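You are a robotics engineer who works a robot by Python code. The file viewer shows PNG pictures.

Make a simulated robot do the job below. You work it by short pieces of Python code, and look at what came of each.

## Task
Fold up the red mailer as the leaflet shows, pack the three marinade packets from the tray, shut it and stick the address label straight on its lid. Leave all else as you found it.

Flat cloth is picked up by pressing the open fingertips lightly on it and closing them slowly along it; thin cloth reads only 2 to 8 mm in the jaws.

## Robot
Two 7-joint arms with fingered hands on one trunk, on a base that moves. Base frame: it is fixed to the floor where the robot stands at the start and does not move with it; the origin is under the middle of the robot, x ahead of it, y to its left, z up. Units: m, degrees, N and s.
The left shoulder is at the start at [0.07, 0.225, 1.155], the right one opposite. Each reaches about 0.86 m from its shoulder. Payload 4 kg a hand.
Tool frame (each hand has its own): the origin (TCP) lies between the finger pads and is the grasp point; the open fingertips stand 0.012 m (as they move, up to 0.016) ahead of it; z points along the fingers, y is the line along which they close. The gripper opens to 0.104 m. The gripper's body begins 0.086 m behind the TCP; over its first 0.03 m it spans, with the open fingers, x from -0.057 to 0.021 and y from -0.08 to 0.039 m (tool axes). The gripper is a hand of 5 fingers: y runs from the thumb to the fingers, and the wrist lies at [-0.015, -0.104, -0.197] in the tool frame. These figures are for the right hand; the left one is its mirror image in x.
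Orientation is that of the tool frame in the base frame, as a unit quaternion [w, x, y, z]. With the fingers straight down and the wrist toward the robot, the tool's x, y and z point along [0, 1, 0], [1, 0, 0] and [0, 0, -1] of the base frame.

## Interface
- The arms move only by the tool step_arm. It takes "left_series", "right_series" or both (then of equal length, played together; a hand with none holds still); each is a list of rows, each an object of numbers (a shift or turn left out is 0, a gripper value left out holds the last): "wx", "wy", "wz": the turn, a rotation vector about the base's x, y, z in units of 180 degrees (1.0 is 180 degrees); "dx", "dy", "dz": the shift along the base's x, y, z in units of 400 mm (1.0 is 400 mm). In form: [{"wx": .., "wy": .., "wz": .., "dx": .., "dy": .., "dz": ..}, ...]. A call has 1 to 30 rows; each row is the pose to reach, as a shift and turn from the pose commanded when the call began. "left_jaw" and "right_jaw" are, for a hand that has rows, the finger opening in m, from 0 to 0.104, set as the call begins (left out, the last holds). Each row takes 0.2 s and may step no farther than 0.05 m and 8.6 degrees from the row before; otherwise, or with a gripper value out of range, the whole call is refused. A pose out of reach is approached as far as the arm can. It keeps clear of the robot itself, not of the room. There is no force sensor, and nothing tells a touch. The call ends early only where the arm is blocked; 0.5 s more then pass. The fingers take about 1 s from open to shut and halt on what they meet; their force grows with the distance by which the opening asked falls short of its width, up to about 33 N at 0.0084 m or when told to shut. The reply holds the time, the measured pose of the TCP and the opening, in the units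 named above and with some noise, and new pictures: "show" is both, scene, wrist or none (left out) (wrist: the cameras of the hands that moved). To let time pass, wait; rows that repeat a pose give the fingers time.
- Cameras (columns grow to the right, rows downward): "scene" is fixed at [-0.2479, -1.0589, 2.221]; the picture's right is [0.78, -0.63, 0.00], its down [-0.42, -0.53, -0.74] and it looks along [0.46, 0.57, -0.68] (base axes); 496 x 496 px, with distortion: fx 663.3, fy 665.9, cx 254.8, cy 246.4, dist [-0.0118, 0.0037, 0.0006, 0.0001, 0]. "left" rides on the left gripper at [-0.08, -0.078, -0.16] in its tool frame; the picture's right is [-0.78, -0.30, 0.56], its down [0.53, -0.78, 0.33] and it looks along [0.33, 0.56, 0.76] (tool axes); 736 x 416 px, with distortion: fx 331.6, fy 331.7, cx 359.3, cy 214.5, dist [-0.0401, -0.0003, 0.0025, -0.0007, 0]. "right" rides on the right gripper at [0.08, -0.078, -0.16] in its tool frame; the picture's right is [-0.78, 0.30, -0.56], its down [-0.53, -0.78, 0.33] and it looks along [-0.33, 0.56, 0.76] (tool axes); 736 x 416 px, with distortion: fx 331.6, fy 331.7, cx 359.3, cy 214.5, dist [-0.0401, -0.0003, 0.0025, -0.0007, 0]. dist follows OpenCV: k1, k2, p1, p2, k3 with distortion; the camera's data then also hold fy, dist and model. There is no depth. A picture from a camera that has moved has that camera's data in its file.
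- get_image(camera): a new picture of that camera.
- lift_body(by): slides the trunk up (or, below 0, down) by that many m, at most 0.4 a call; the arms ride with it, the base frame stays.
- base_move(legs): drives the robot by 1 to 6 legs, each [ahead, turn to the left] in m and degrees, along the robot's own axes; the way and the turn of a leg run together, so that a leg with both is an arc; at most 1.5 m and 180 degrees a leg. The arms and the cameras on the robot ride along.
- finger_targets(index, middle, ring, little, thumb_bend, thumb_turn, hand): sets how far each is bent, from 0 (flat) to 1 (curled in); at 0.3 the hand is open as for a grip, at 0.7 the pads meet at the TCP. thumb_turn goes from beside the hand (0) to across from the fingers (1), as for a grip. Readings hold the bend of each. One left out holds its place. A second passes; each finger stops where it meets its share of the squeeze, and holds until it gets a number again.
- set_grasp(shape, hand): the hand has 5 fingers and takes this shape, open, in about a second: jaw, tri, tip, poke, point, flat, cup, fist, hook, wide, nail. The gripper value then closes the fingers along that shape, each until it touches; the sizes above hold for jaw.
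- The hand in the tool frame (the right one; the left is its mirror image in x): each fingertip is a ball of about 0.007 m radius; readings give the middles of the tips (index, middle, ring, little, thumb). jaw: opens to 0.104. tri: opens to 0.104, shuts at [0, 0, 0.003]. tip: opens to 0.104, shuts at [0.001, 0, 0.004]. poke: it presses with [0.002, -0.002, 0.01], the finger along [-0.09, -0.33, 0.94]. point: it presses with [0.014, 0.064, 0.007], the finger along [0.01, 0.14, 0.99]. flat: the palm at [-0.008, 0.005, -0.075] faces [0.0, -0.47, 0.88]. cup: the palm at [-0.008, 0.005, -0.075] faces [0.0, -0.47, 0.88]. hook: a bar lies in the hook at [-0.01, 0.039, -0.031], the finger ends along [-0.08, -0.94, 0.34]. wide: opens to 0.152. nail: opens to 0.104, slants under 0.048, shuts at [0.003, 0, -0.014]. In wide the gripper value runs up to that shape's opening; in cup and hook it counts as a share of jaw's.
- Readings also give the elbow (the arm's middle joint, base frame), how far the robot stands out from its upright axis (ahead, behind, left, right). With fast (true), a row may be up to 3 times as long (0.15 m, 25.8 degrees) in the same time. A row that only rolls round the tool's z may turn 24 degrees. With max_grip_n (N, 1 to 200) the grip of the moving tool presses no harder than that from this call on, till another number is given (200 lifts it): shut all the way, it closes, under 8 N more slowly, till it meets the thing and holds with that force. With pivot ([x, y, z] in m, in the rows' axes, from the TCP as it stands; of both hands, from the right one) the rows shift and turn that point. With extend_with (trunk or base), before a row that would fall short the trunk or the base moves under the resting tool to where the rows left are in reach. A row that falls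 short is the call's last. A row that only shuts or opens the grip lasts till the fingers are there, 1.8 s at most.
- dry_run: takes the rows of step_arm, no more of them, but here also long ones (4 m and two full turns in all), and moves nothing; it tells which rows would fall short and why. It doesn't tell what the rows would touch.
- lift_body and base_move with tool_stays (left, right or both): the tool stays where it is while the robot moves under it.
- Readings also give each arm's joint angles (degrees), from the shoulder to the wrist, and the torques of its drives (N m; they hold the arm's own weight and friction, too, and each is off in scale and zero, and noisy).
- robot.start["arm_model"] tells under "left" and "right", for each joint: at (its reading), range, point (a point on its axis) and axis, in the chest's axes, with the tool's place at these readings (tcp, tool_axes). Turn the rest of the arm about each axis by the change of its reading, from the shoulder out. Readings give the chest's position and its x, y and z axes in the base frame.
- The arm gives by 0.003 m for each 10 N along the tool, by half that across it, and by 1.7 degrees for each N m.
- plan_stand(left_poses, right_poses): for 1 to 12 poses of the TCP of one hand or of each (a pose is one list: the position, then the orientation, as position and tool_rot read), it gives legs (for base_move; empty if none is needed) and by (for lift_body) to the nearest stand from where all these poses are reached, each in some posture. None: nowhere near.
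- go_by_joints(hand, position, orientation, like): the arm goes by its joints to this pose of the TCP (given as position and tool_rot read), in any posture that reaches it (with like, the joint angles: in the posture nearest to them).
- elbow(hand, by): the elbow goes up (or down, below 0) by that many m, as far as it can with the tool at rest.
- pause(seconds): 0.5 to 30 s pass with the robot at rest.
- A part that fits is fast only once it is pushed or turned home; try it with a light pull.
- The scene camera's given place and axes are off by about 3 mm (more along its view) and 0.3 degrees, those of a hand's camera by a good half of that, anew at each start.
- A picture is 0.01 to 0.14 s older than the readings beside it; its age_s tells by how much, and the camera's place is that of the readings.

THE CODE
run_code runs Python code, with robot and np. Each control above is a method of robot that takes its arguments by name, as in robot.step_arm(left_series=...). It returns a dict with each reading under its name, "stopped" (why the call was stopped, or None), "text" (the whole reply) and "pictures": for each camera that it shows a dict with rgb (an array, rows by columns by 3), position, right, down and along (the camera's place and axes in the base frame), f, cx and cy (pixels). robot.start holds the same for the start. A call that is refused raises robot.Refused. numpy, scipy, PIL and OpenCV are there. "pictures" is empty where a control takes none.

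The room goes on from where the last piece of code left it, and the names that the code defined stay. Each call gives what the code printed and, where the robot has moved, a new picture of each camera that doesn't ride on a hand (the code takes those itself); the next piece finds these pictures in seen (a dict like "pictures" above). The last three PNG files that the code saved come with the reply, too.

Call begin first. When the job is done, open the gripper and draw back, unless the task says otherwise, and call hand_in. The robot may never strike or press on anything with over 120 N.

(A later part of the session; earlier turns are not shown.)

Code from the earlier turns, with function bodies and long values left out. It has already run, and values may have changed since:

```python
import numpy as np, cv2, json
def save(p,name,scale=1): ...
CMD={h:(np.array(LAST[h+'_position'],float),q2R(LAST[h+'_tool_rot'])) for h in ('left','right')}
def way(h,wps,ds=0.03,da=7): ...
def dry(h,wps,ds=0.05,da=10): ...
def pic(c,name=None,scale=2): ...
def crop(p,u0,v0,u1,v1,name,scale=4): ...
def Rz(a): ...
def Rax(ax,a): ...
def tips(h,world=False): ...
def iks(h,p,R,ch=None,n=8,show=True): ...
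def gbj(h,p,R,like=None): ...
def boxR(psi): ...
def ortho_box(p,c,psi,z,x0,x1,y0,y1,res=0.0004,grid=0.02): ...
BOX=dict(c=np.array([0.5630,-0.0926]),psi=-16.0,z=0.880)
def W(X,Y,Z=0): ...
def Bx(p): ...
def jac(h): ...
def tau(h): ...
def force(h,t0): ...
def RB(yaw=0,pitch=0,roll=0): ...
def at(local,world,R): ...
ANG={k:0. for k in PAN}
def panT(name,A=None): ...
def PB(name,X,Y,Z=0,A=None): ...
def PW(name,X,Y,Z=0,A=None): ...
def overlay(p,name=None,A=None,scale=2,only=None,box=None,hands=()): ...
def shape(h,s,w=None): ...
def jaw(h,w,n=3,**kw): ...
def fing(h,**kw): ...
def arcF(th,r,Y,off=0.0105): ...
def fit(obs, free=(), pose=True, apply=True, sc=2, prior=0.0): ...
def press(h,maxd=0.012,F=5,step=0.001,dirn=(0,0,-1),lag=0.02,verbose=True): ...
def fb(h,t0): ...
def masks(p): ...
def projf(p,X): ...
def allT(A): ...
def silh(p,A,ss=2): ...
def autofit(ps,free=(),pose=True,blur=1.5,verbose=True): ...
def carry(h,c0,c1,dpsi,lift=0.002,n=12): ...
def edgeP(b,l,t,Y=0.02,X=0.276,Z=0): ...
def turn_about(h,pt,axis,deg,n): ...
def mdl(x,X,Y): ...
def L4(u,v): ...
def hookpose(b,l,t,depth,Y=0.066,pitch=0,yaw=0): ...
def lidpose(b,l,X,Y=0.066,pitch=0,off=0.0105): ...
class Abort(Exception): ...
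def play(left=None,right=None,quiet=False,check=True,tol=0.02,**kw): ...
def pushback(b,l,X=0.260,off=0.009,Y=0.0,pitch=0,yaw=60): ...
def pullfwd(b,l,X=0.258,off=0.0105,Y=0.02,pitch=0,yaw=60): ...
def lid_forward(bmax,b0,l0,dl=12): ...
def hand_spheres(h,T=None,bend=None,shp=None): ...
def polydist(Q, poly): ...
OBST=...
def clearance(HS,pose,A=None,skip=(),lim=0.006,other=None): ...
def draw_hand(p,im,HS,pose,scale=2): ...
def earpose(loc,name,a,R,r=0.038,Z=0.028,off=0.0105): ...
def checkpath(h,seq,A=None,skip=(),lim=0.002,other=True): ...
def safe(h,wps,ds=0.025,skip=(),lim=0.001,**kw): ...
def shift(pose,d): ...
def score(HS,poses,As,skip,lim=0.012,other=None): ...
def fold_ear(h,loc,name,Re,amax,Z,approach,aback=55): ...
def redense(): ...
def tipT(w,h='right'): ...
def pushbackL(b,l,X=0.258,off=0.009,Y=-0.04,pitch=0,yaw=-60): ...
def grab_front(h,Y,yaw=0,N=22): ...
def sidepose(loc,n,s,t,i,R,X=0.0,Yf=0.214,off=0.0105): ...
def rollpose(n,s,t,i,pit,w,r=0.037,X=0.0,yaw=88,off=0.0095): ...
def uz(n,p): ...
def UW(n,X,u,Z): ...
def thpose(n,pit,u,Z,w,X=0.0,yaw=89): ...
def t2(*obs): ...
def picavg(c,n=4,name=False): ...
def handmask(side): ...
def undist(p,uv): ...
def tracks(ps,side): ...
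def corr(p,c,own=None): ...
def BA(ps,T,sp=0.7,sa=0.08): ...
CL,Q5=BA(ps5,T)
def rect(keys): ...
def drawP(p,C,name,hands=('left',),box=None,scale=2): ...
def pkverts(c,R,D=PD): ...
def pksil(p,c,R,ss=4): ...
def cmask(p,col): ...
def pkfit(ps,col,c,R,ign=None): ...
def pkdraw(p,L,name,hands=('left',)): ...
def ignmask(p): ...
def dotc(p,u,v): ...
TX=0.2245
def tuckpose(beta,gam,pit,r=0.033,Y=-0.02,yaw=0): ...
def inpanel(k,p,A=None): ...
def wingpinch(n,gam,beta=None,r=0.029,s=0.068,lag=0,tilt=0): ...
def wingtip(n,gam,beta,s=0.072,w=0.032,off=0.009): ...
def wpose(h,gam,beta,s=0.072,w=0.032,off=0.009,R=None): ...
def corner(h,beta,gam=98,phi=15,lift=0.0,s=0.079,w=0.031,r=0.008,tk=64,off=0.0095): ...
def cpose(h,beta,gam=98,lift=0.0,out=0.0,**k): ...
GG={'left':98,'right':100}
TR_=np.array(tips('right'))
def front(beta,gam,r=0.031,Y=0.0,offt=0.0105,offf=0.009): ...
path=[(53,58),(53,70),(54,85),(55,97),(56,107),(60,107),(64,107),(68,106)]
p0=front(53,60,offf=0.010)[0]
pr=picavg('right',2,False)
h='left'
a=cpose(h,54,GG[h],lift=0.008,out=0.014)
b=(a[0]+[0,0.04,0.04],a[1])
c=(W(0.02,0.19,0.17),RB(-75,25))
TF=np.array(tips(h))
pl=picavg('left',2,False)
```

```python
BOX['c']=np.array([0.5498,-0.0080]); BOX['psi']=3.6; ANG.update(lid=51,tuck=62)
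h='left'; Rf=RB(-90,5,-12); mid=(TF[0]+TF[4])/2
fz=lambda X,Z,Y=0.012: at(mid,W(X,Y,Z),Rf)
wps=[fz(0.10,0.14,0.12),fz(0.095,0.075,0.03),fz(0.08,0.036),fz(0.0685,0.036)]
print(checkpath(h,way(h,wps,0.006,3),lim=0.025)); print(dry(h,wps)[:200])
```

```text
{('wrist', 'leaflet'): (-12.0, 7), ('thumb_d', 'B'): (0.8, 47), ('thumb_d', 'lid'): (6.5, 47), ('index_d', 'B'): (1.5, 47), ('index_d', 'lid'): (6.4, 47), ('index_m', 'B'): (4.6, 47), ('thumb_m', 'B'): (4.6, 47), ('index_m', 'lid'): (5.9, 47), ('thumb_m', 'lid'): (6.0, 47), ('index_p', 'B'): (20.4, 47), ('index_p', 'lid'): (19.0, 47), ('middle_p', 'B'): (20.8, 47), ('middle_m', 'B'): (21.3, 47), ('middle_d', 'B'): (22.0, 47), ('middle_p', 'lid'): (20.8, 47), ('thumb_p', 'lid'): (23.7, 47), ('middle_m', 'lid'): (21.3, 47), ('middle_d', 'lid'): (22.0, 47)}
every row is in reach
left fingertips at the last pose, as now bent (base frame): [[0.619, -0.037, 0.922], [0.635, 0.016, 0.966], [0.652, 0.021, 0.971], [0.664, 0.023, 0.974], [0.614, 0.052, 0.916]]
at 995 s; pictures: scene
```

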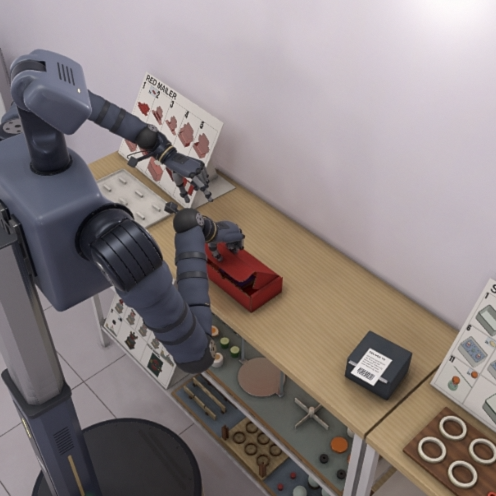

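```python
print(OBST['leaflet'])
wps=[(W(0.045,0.125,0.15),RB(-80,8,-3)),fz(0.085,0.11,0.065),fz(0.09,0.07,0.025),fz(0.08,0.036),fz(0.0685,0.036)]
w=checkpath(h,way(h,wps,0.006,3),lim=0.04,skip=[('*','B'),('*','lid')]); print({k:v for k,v in w.items() if k[1] in('leaflet','otherhand','wall','table') or v[0]<12})
print(checkpath(h,way(h,wps[:-1],0.006,3),lim=0.01))
print(dry(h,wps)[:100])
```

```text
(array([0.7  , 0.555, 1.02 ]), array([[ 0.9994, -0.0349,  0.    ],
       [ 0.0349,  0.9994,  0.    ],
       [ 0.    ,  0.    ,  1.    ]]), array([0.1  , 0.225, 0.16 ]))
{('wrist', 'leaflet'): (23.7, 6), ('thumb_d', 'table'): (26.6, 42), ('index_d', 'table'): (33.5, 42)}
{}
every row is in reach
left fingertips at the last pose, as now bent (base frame): [[0.619, -0.037, 0
at 995 s; pictures: scene
```

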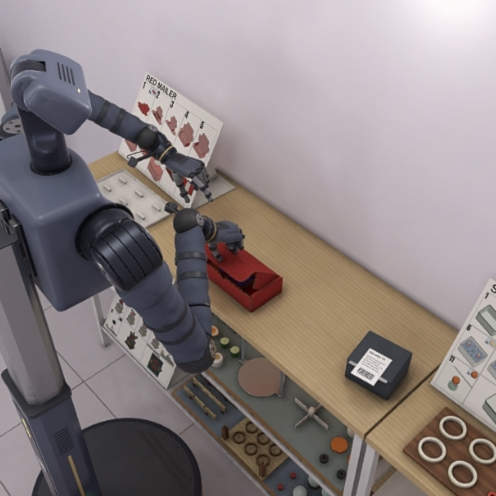

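```python
play(left=way('left',wps[:-1],0.02)); play(left=way('left',wps[-1:],0.004))
pl=picavg('left',2,False); pr=picavg('right',2,False)
overlay(corr(pl,CL),'ol.png',hands=('left','right'),only=['lid','tuck','wingL','F','SL','base','B']); save(pr,'r.png',2)
```

```text
left p [0.6305 0.0084 0.92  ] err [ 0.8697  0.3293 -2.2881] ang 0.2 w 0.0791 q [71.2, 5.3, -121.3, 33.6, -18.7, 55.0, 93.4]
left p [0.6177 0.0074 0.9228] err [-0.453   0.0513  0.5119] ang 0.2 w 0.0791 q [73.0, 8.2, -122.0, 41.6, -19.4, 50.4, 95.0]
at 999 s; pictures: scene, ol.png, r.png
```

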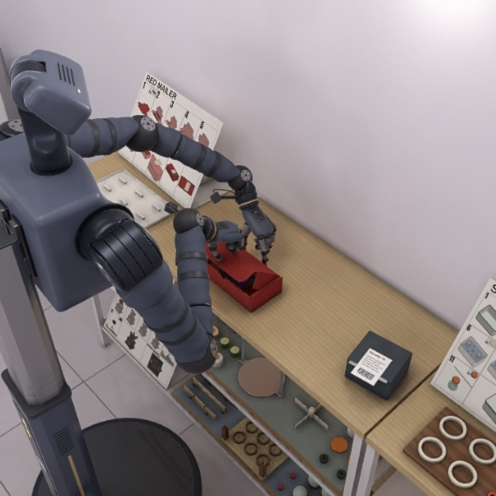

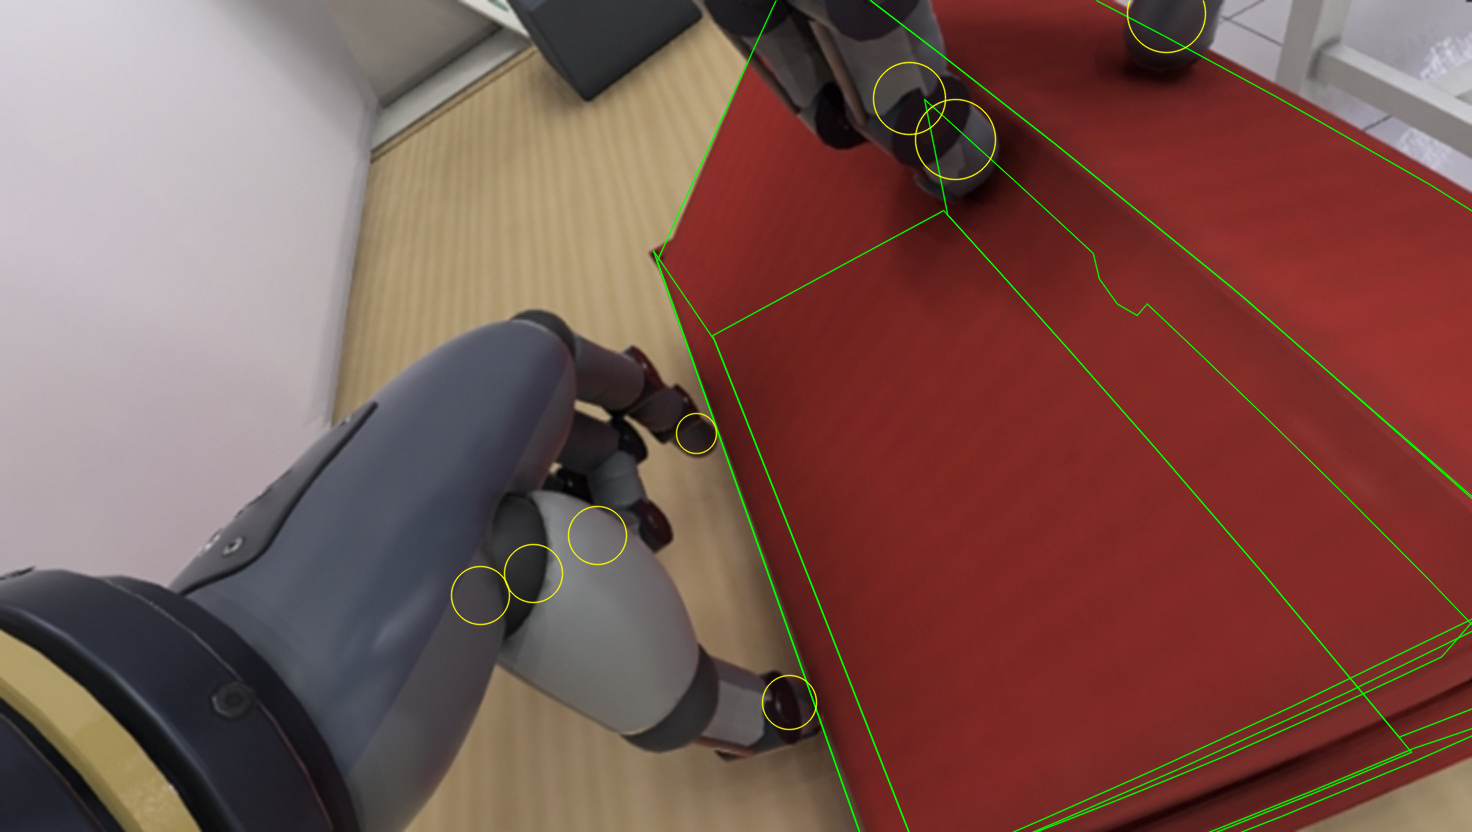

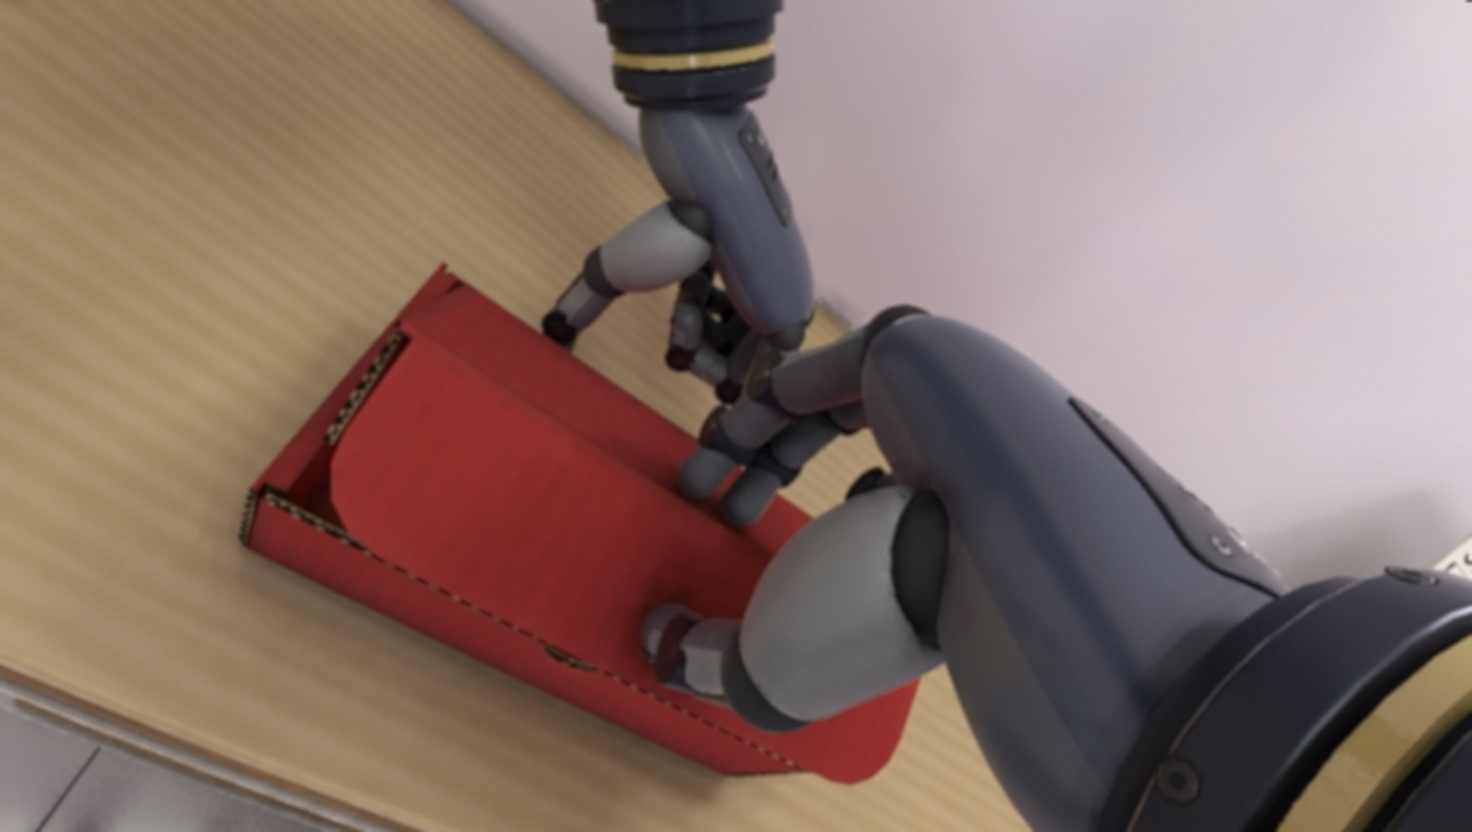

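```python
play(left=[fz(0.0675,0.036)]*2,quiet=True)
bg=[(52.5,66),(53,73),(53,80),(53.5,86),(54,92),(54.5,97),(55,102),(55.5,105),(56,107)]
play(right=[front(b,g,offf=0.010)[0] for b,g in bg])
pr=picavg('right',2,False); pl=picavg('left',2,False)
ANG.update(lid=56,tuck=107)
overlay(pr,'or.png',hands=('right',),only=['lid','tuck','F','base']); overlay(corr(pl,CL),'ol.png',hands=('left','right'),only=['lid','tuck','wingL','F','SL','base','B'])
crop(pic('scene',False),170,200,310,330,'s.png',6)
```

```text
right p [ 0.5136 -0.0087  0.9936] err [-1.2853  1.4966  2.7421] ang 0.3 w 0.0311 q [5.6, 17.1, -58.7, 112.9, -47.3, -65.6, 67.0]
at 1002 s; pictures: scene, or.png, ol.png, s.png
```

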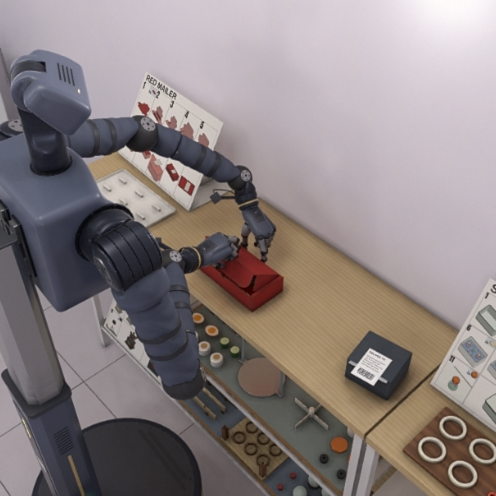

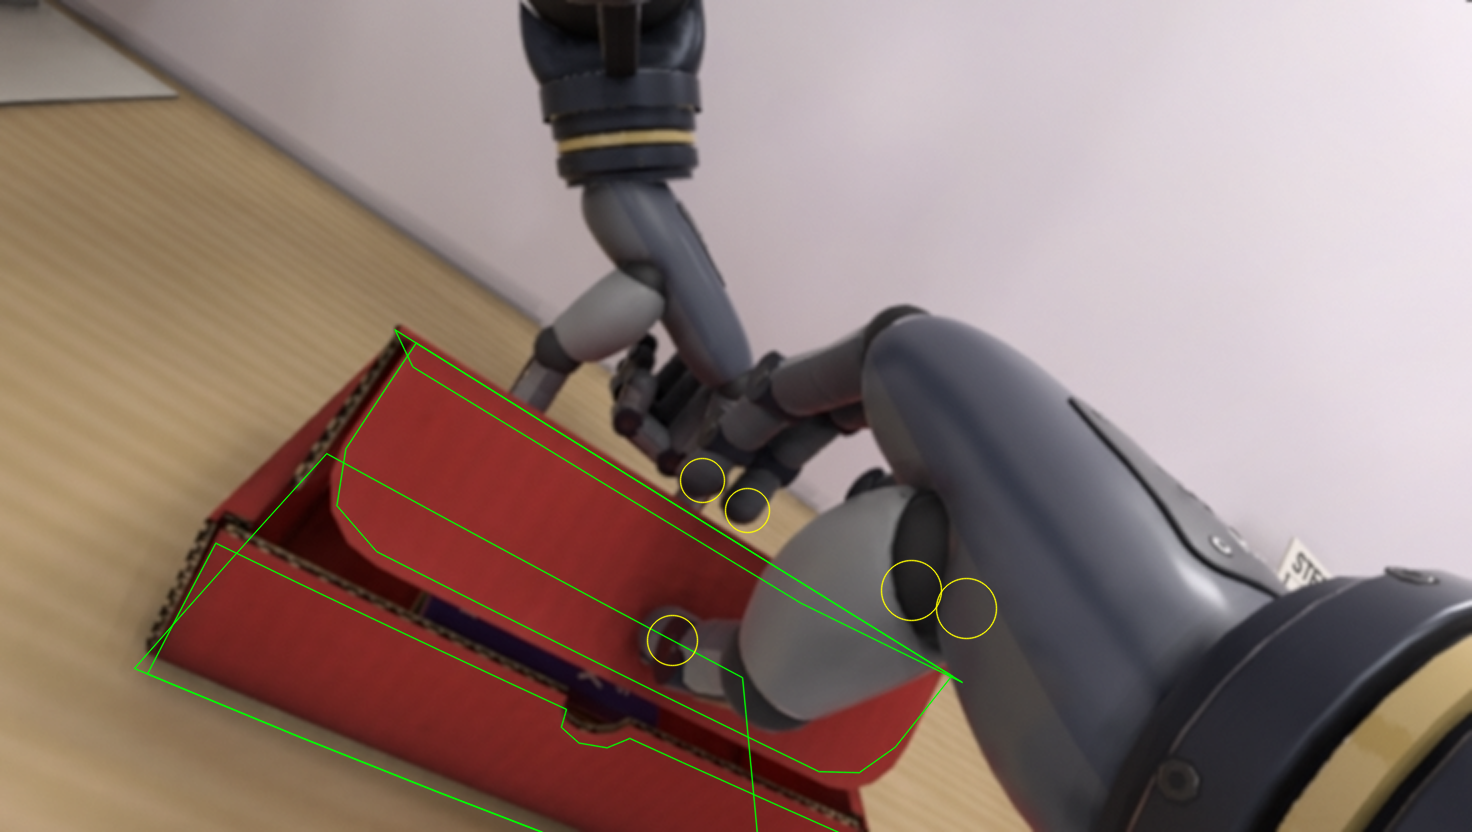

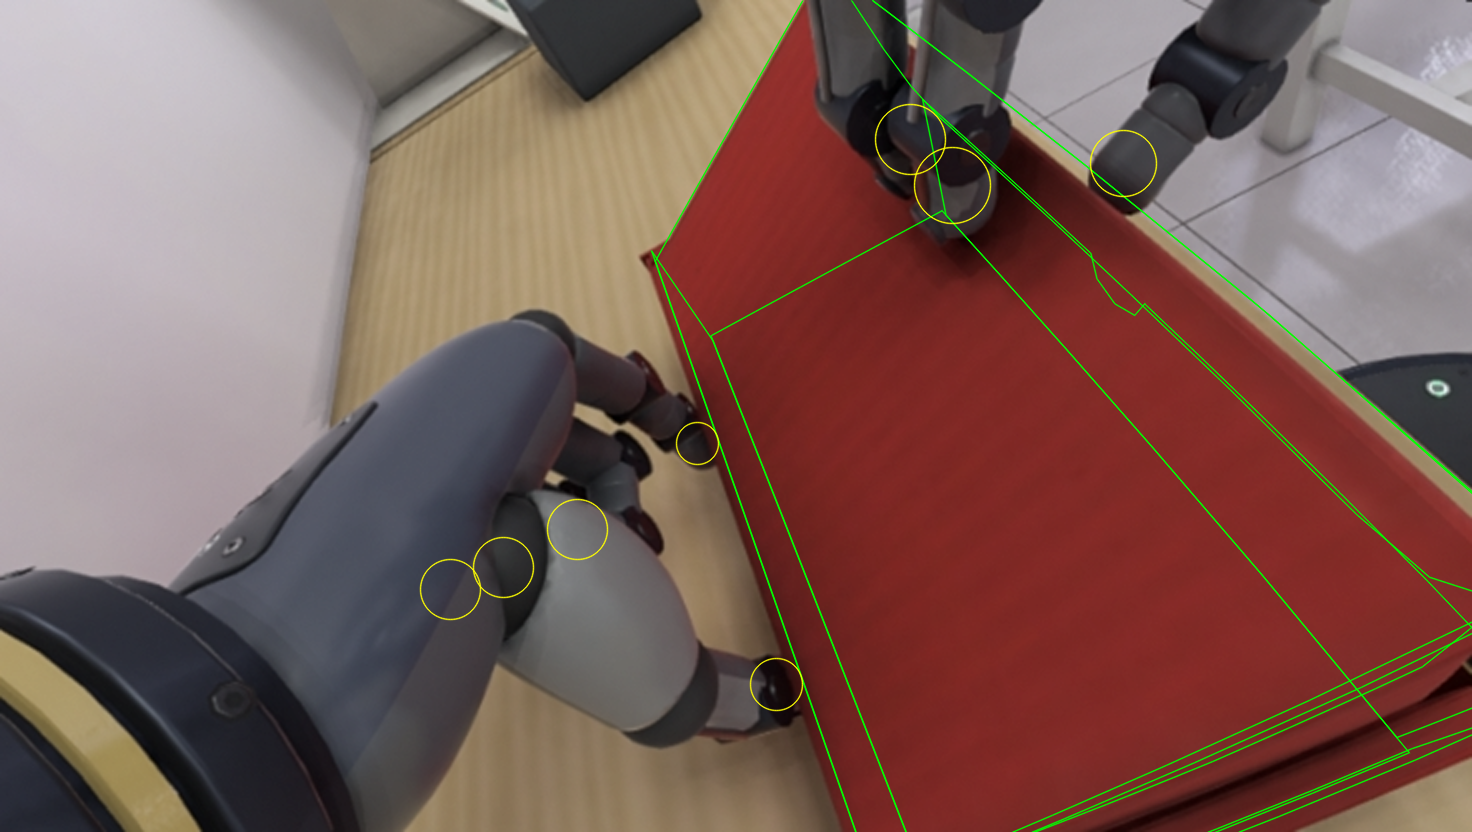

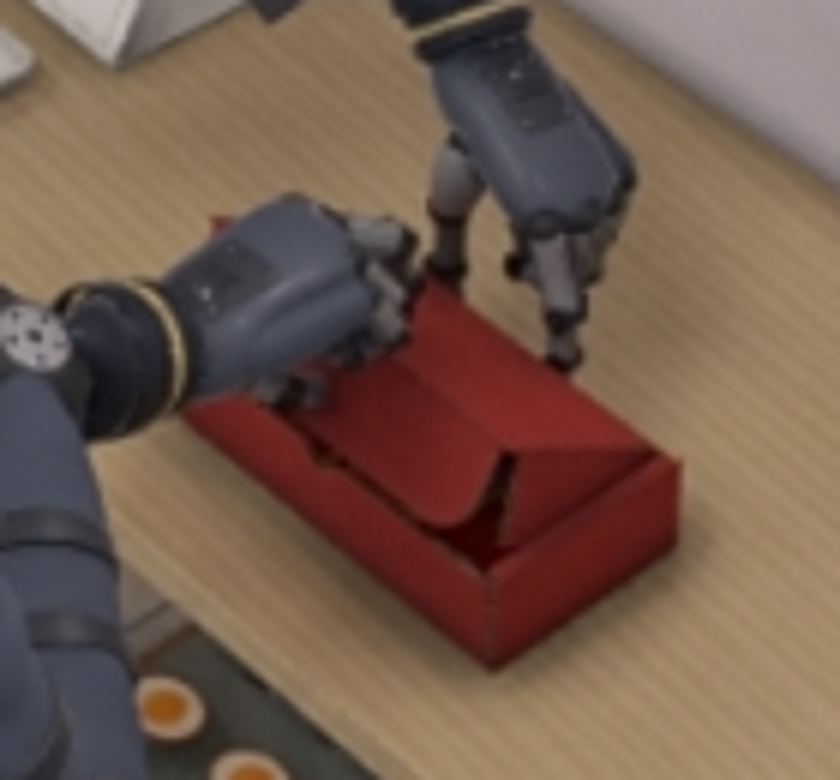

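```python
def tiltcam(p,t):
    R=Rax(Rz(BOX['psi'])@np.array([0,1.,0]),-t); o=W(0.0585,0,-0.0015); q=dict(p)
    q['position']=o+R@(np.array(p['position'])-o)
    for k in ('right','down','along'): q[k]=R@np.array(p[k])
    return q
B0=dict(BOX); A0=dict(ANG)
for t in (0,1,2,3):
    BOX.update(B0); ANG.update(A0)
    autofit([tiltcam(pr,t),tiltcam(corr(pl,CL),t)],['lid','tuck'])
    print(t,np.round(PB('tuck',0.276,0,-0.0015),4))
    if t in(0,2): overlay(tiltcam(pr,t),f'or{t}.png',only=['lid','tuck','F','SL'])
BOX.update(B0); ANG.update(A0)
```

```text
c [ 0.5538 -0.0056] psi 3.0 {'lid': 56.4, 'tuck': 89.5} rms 0.050
0 [-0.0648  0.      0.0766]
c [ 0.5526 -0.0057] psi 3.1 {'lid': 57.3, 'tuck': 89.9} rms 0.048
1 [-0.0648  0.      0.0744]
c [ 0.5514 -0.0059] psi 3.3 {'lid': 58.3, 'tuck': 90.2} rms 0.048
2 [-0.0648  0.      0.0723]
c [ 0.5501 -0.0061] psi 3.3 {'lid': 59.2, 'tuck': 90.4} rms 0.048
3 [-0.0648  0.      0.0701]
at 1002 s; pictures: or0.png, or2.png
```

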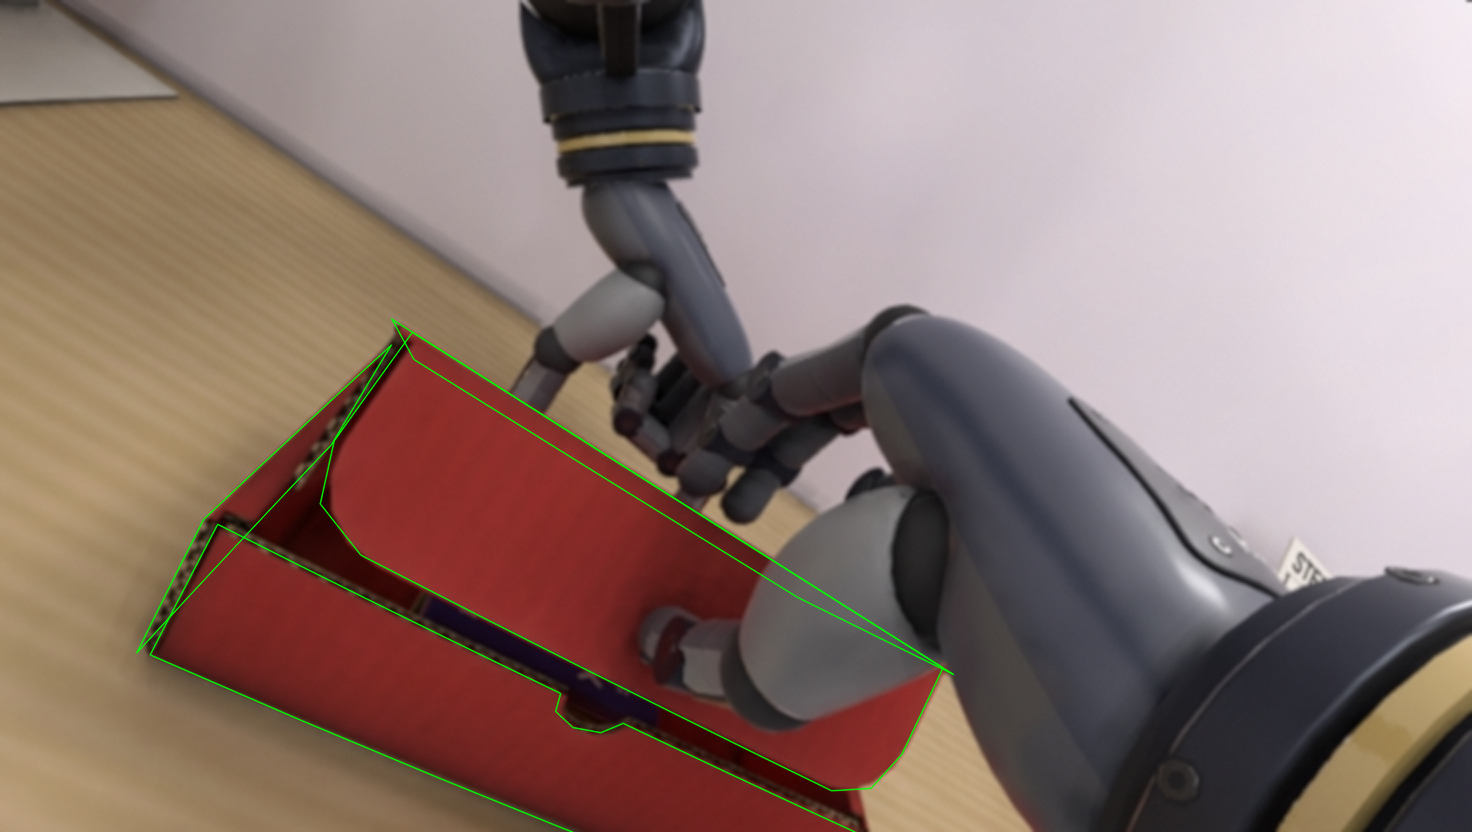

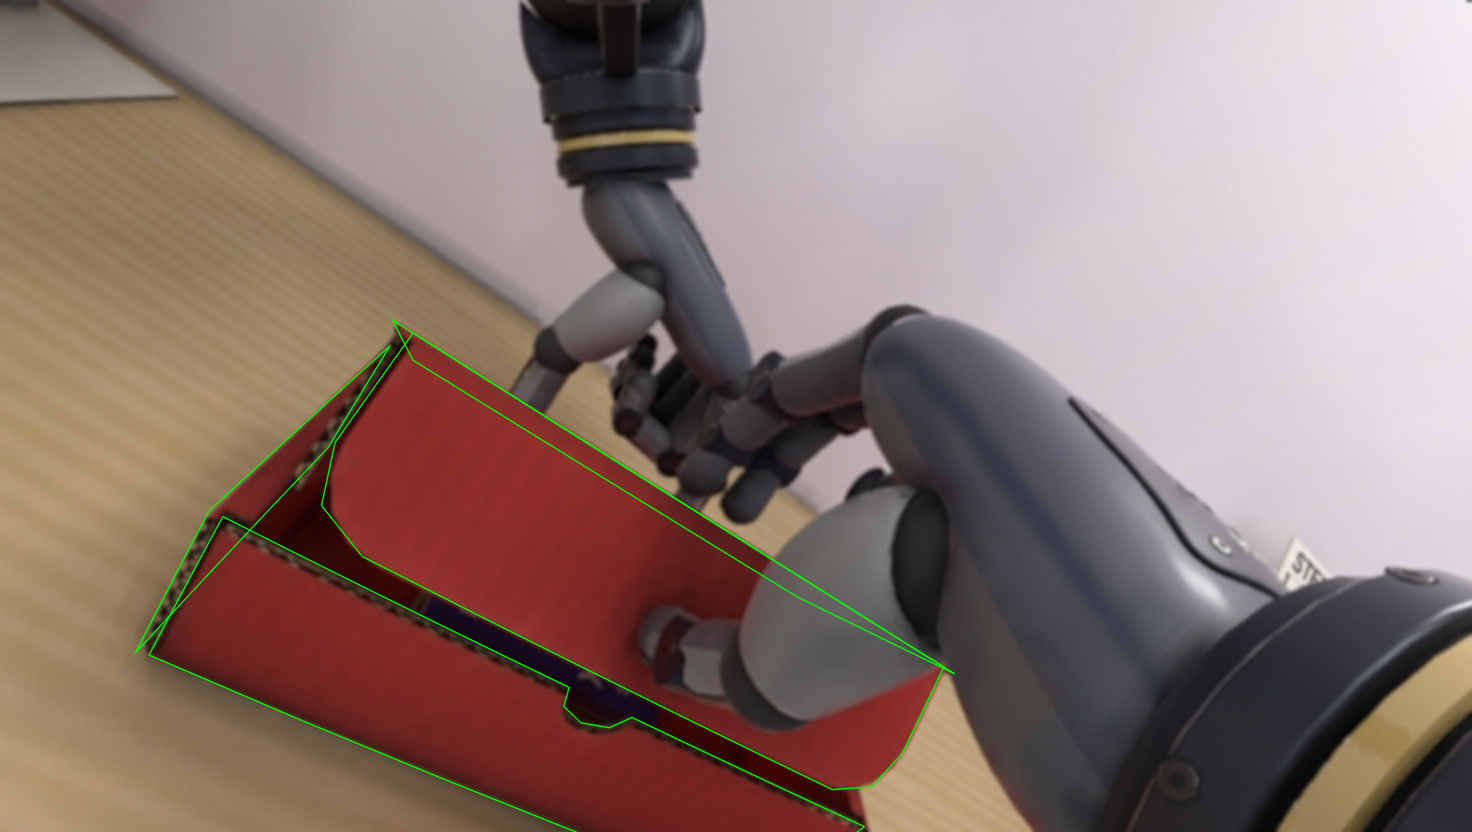

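```python
BOX['c']=np.array([0.5535,-0.0060]); BOX['psi']=3.1; ANG.update(lid=56.5,tuck=90)
def rep():
    T=tips('right',True); print('thumb in tuck',np.round(inpanel('tuck',T[4])-[TX,0,0],4),'idx in lid',np.round(inpanel('lid',T[0])-[0.1145,0,0],4),'fence',np.round([Bx(tips('left',True)[i]) for i in (0,4)],4).tolist(),'tuck tip',np.round(PB('tuck',0.276,0,-0.0015),4))
rep()
tg=front(57,110,r=0.033,offf=0.010)[0]; print(tg[0]-CMD['right'][0])
play(right=way('right',[tg],0.002))
pr=picavg('right',2,False); pl=picavg('left',2,False)
ANG.update(tuck=100); autofit([pr,corr(pl,CL)],['lid','tuck']); rep()
overlay(pr,'or.png',hands=('right',),only=['lid','tuck','F','SL']); save(pl,'l.png',2)
crop(pic('scene',False),170,200,310,330,'s.png',6)
```

```text
thumb in tuck [ 0.0329 -0.0003 -0.0077] idx in lid [ 0.0977  0.0082 -0.0104] fence [[0.0644, -0.0299, 0.0392], [0.0655, 0.0501, 0.0322]] tuck tip [-0.0644  0.      0.0761]
[ 0.0019  0.0022 -0.0026]
right p [ 0.5138 -0.008   0.9879] err [-2.9504 -0.0097 -0.3731] ang 0.2 w 0.0321 q [4.2, 17.5, -61.1, 108.5, -60.2, -62.4, 77.2]
c [ 0.5543 -0.0063] psi 3.7 {'lid': 57.7, 'tuck': 95.3} rms 0.055
thumb in tuck [ 0.0347  0.0006 -0.0062] idx in lid [ 0.0973  0.0093 -0.009 ] fence [[0.0655, -0.0319, 0.0396], [0.065, 0.0524, 0.0329]] tuck tip [-0.0607  0.      0.071 ]
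at 1003 s; pictures: scene, or.png, l.png, s.png
```

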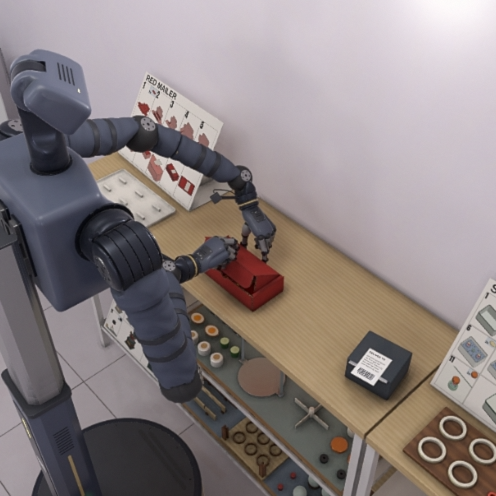

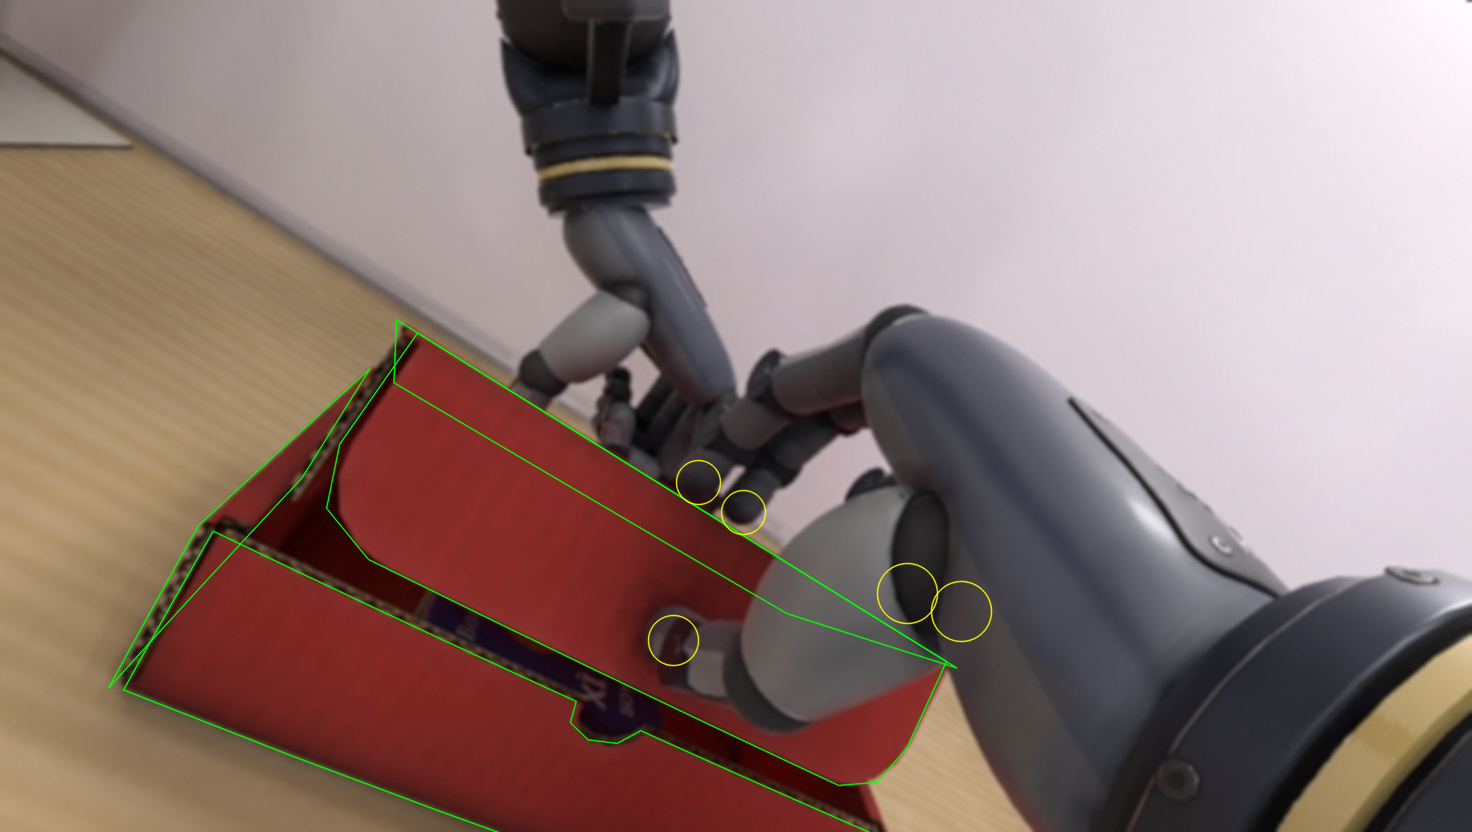

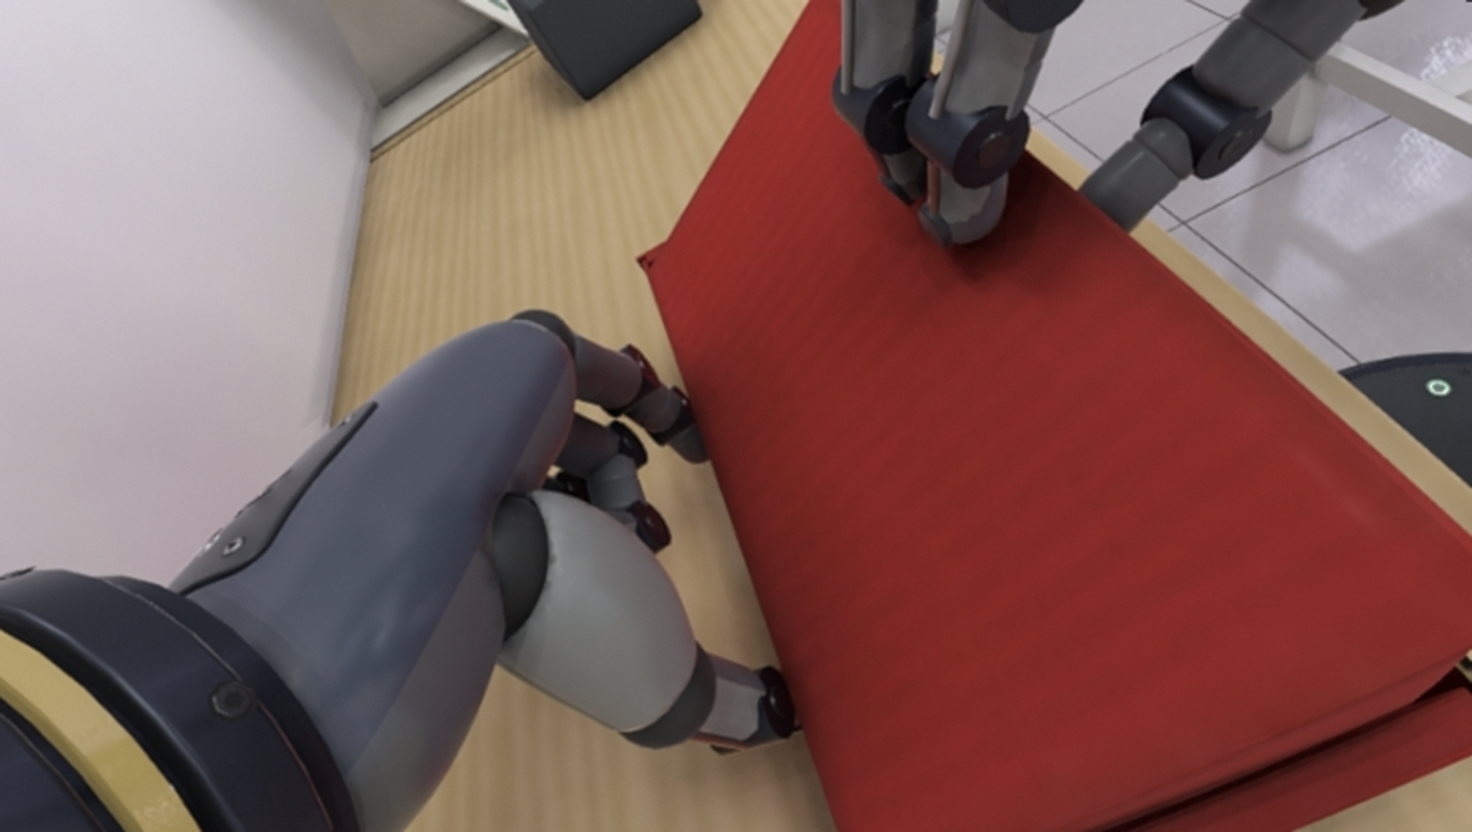

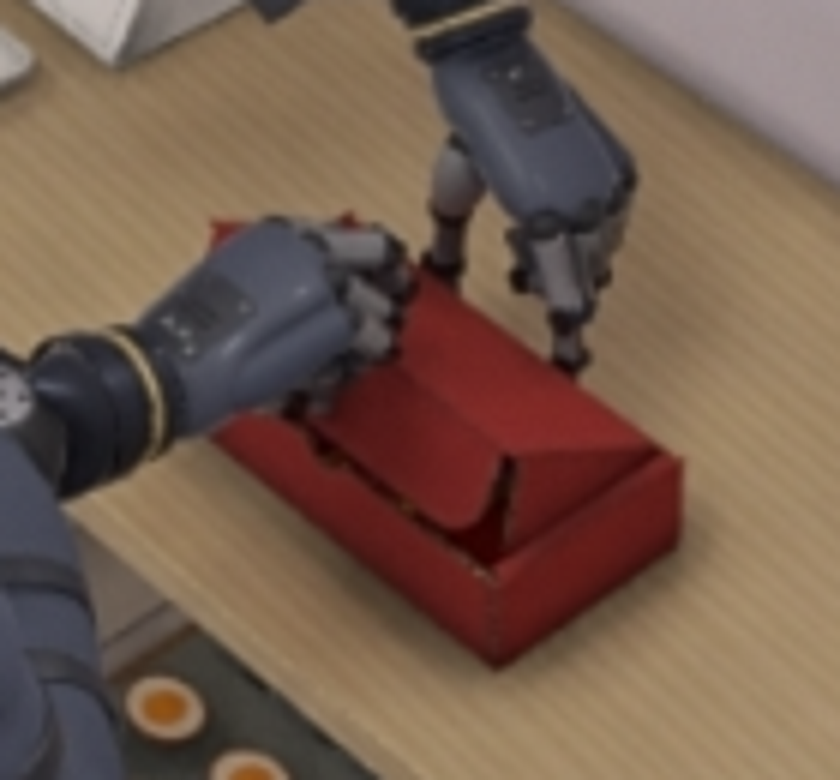

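```python
ex=Rz(BOX['psi'])@np.array([1.,0,0]); ey=Rz(BOX['psi'])@np.array([0,1.,0])
def about_hinge(pose,db):
    o=W(0.057,0,0.0575); R=Rax(ey,-db); return (o+R@(pose[0]-o),R@pose[1])
tg=(CMD['right'][0]+0.005*ex,CMD['right'][1])
play(right=way('right',[tg],0.002)+[about_hinge(tg,1.5),about_hinge(tg,3)])
pr=picavg('right',2,False); pl=picavg('left',2,False)
ANG.update(tuck=103,lid=60); autofit([pr,corr(pl,CL)],['lid','tuck']); rep()
overlay(pr,'or.png',hands=('right',),only=['lid','tuck','F','SL']); crop(pr,40,140,500,416,'r.png',3)
crop(picavg('scene',3,False),170,200,310,330,'s.png',6)
```

```text
right p [ 0.5179 -0.0071  0.9843] err [-1.4412  0.7224  0.7806] ang 0.4 w 0.031 q [4.2, 17.5, -61.6, 106.1, -64.6, -61.1, 81.0]
c [ 0.5552 -0.0046] psi 3.1 {'lid': 57.3, 'tuck': 102.8} rms 0.057
thumb in tuck [ 0.0354  0.0008 -0.0044] idx in lid [ 0.0938  0.0081 -0.0074] fence [[0.065, -0.0342, 0.0391], [0.0652, 0.05, 0.0325]] tuck tip [-0.0545  0.      0.069 ]
at 1005 s; pictures: scene, or.png, r.png, s.png
```

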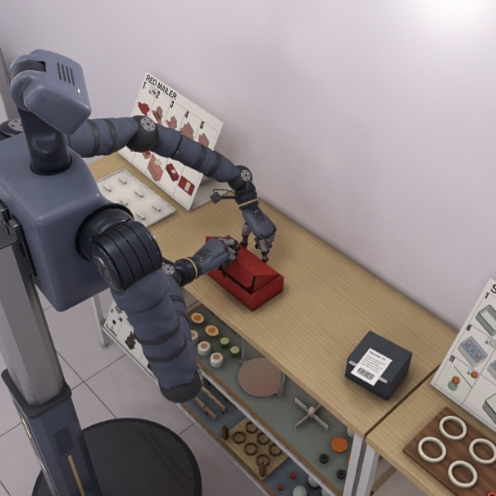

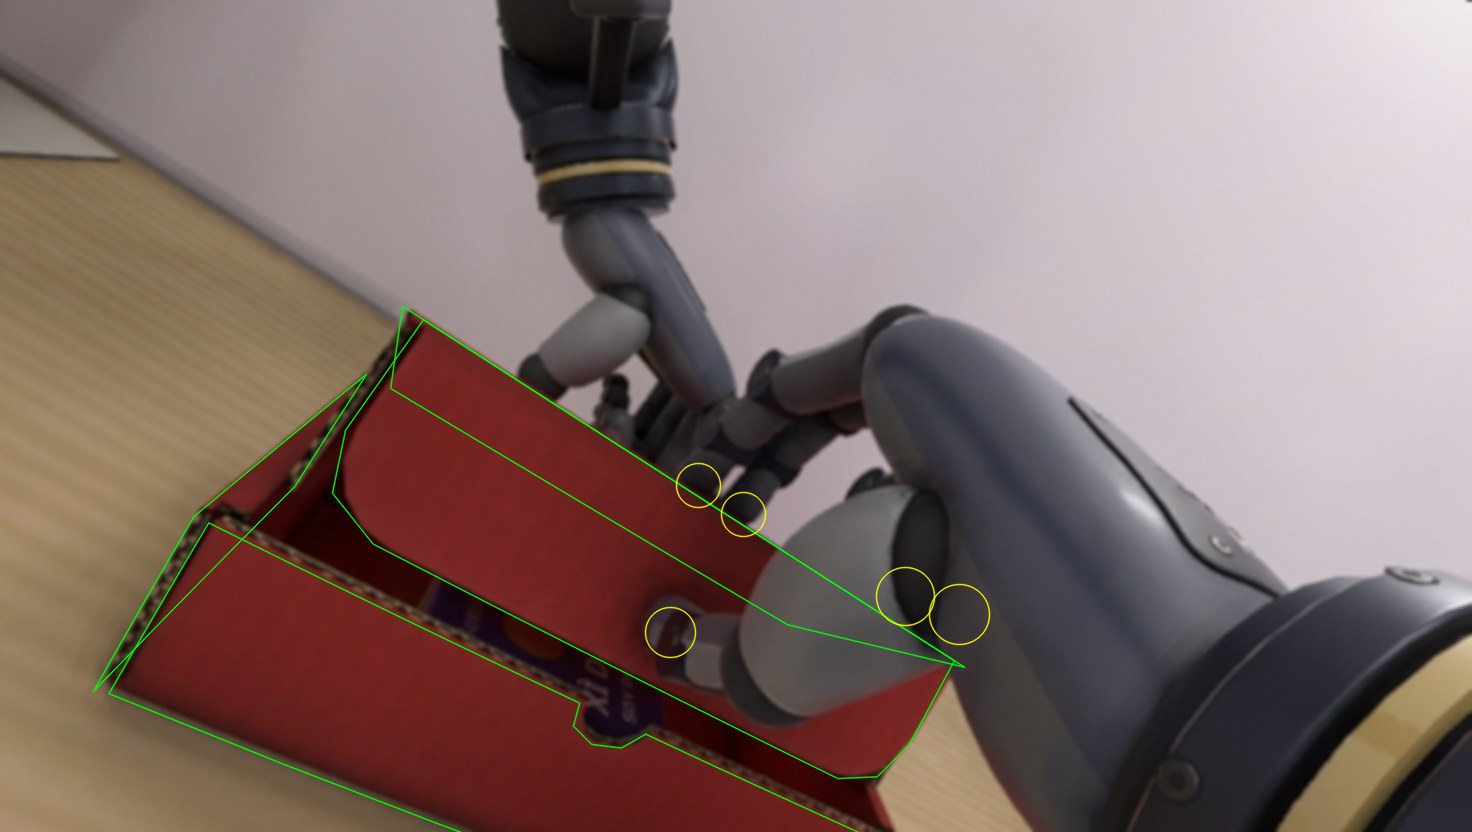

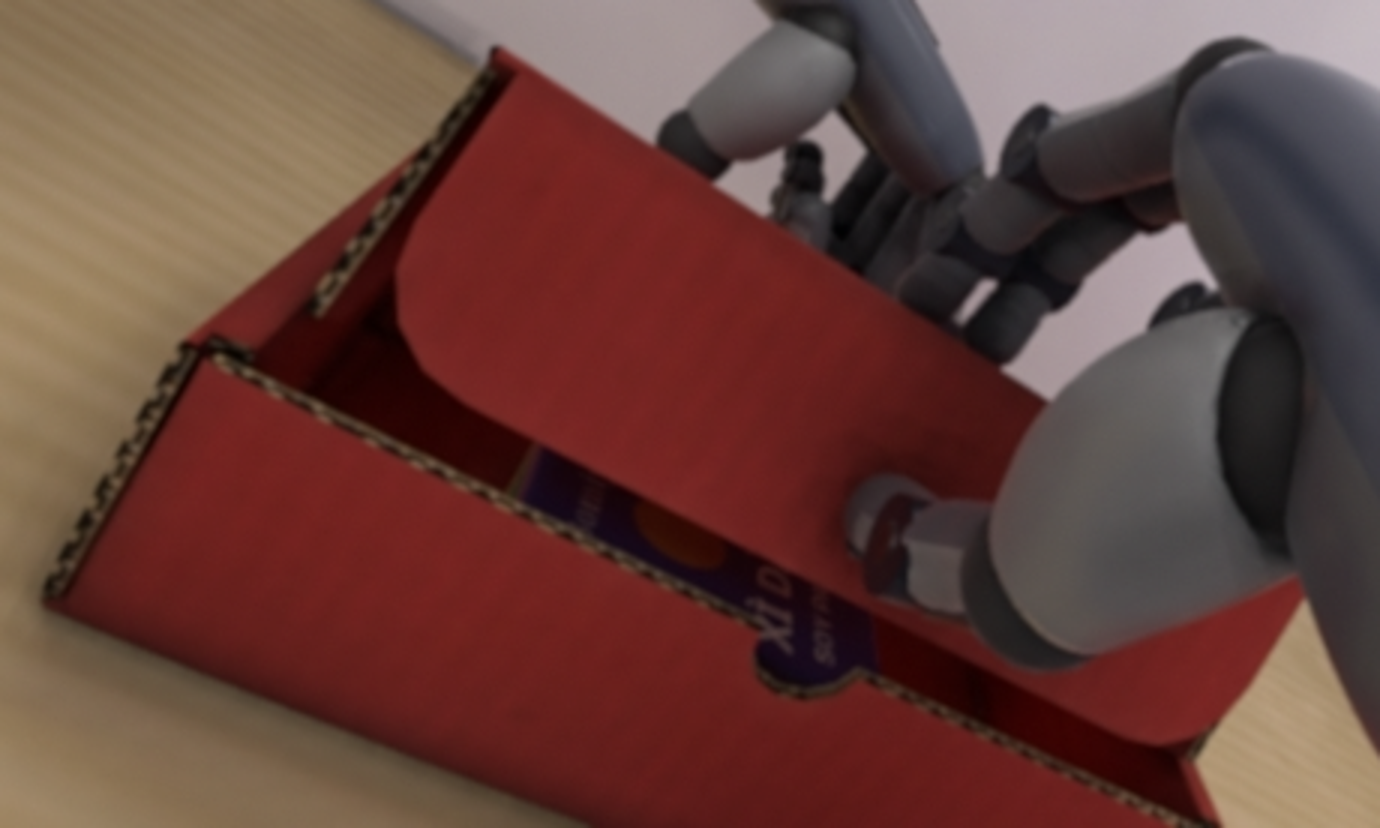

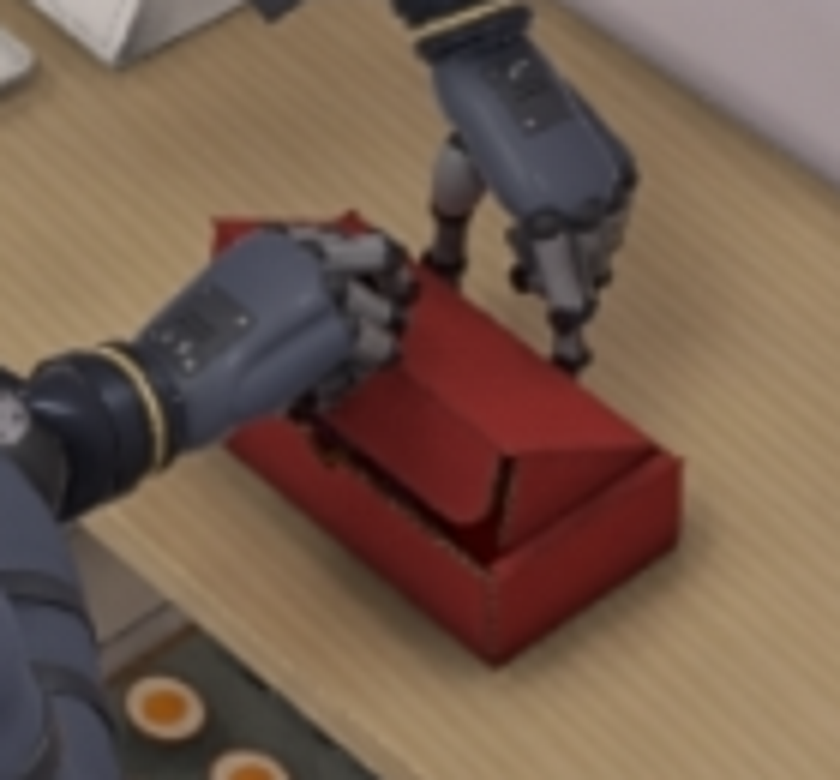

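```python
c0_=CMD['right']
play(right=[about_hinge((c0_[0]+0.0007*ex,c0_[1]),d) for d in np.linspace(1.5,9,6)])
pr=picavg('right',2,False); pl=picavg('left',2,False)
ANG.update(tuck=105,lid=66); autofit([pr,corr(pl,CL)],['lid']); rep()
crop(pr,20,140,500,416,'r.png',3)
crop(picavg('scene',3,False),170,200,310,330,'s.png',6)
```

```text
right p [ 0.5131 -0.0065  0.9692] err [-1.2798  1.6439  0.6513] ang 0.4 w 0.032 q [3.5, 17.4, -64.8, 97.5, -81.6, -61.6, 97.2]
c [ 0.5554 -0.006 ] psi 3.2 {'lid': 65.8} rms 0.061
thumb in tuck [ 0.038   0.0017 -0.005 ] idx in lid [ 0.0933  0.0102 -0.0072] fence [[0.0648, -0.0329, 0.0391], [0.0651, 0.0513, 0.0325]] tuck tip [-0.0531  0.      0.0521]
at 1006 s; pictures: scene, r.png, s.png
```

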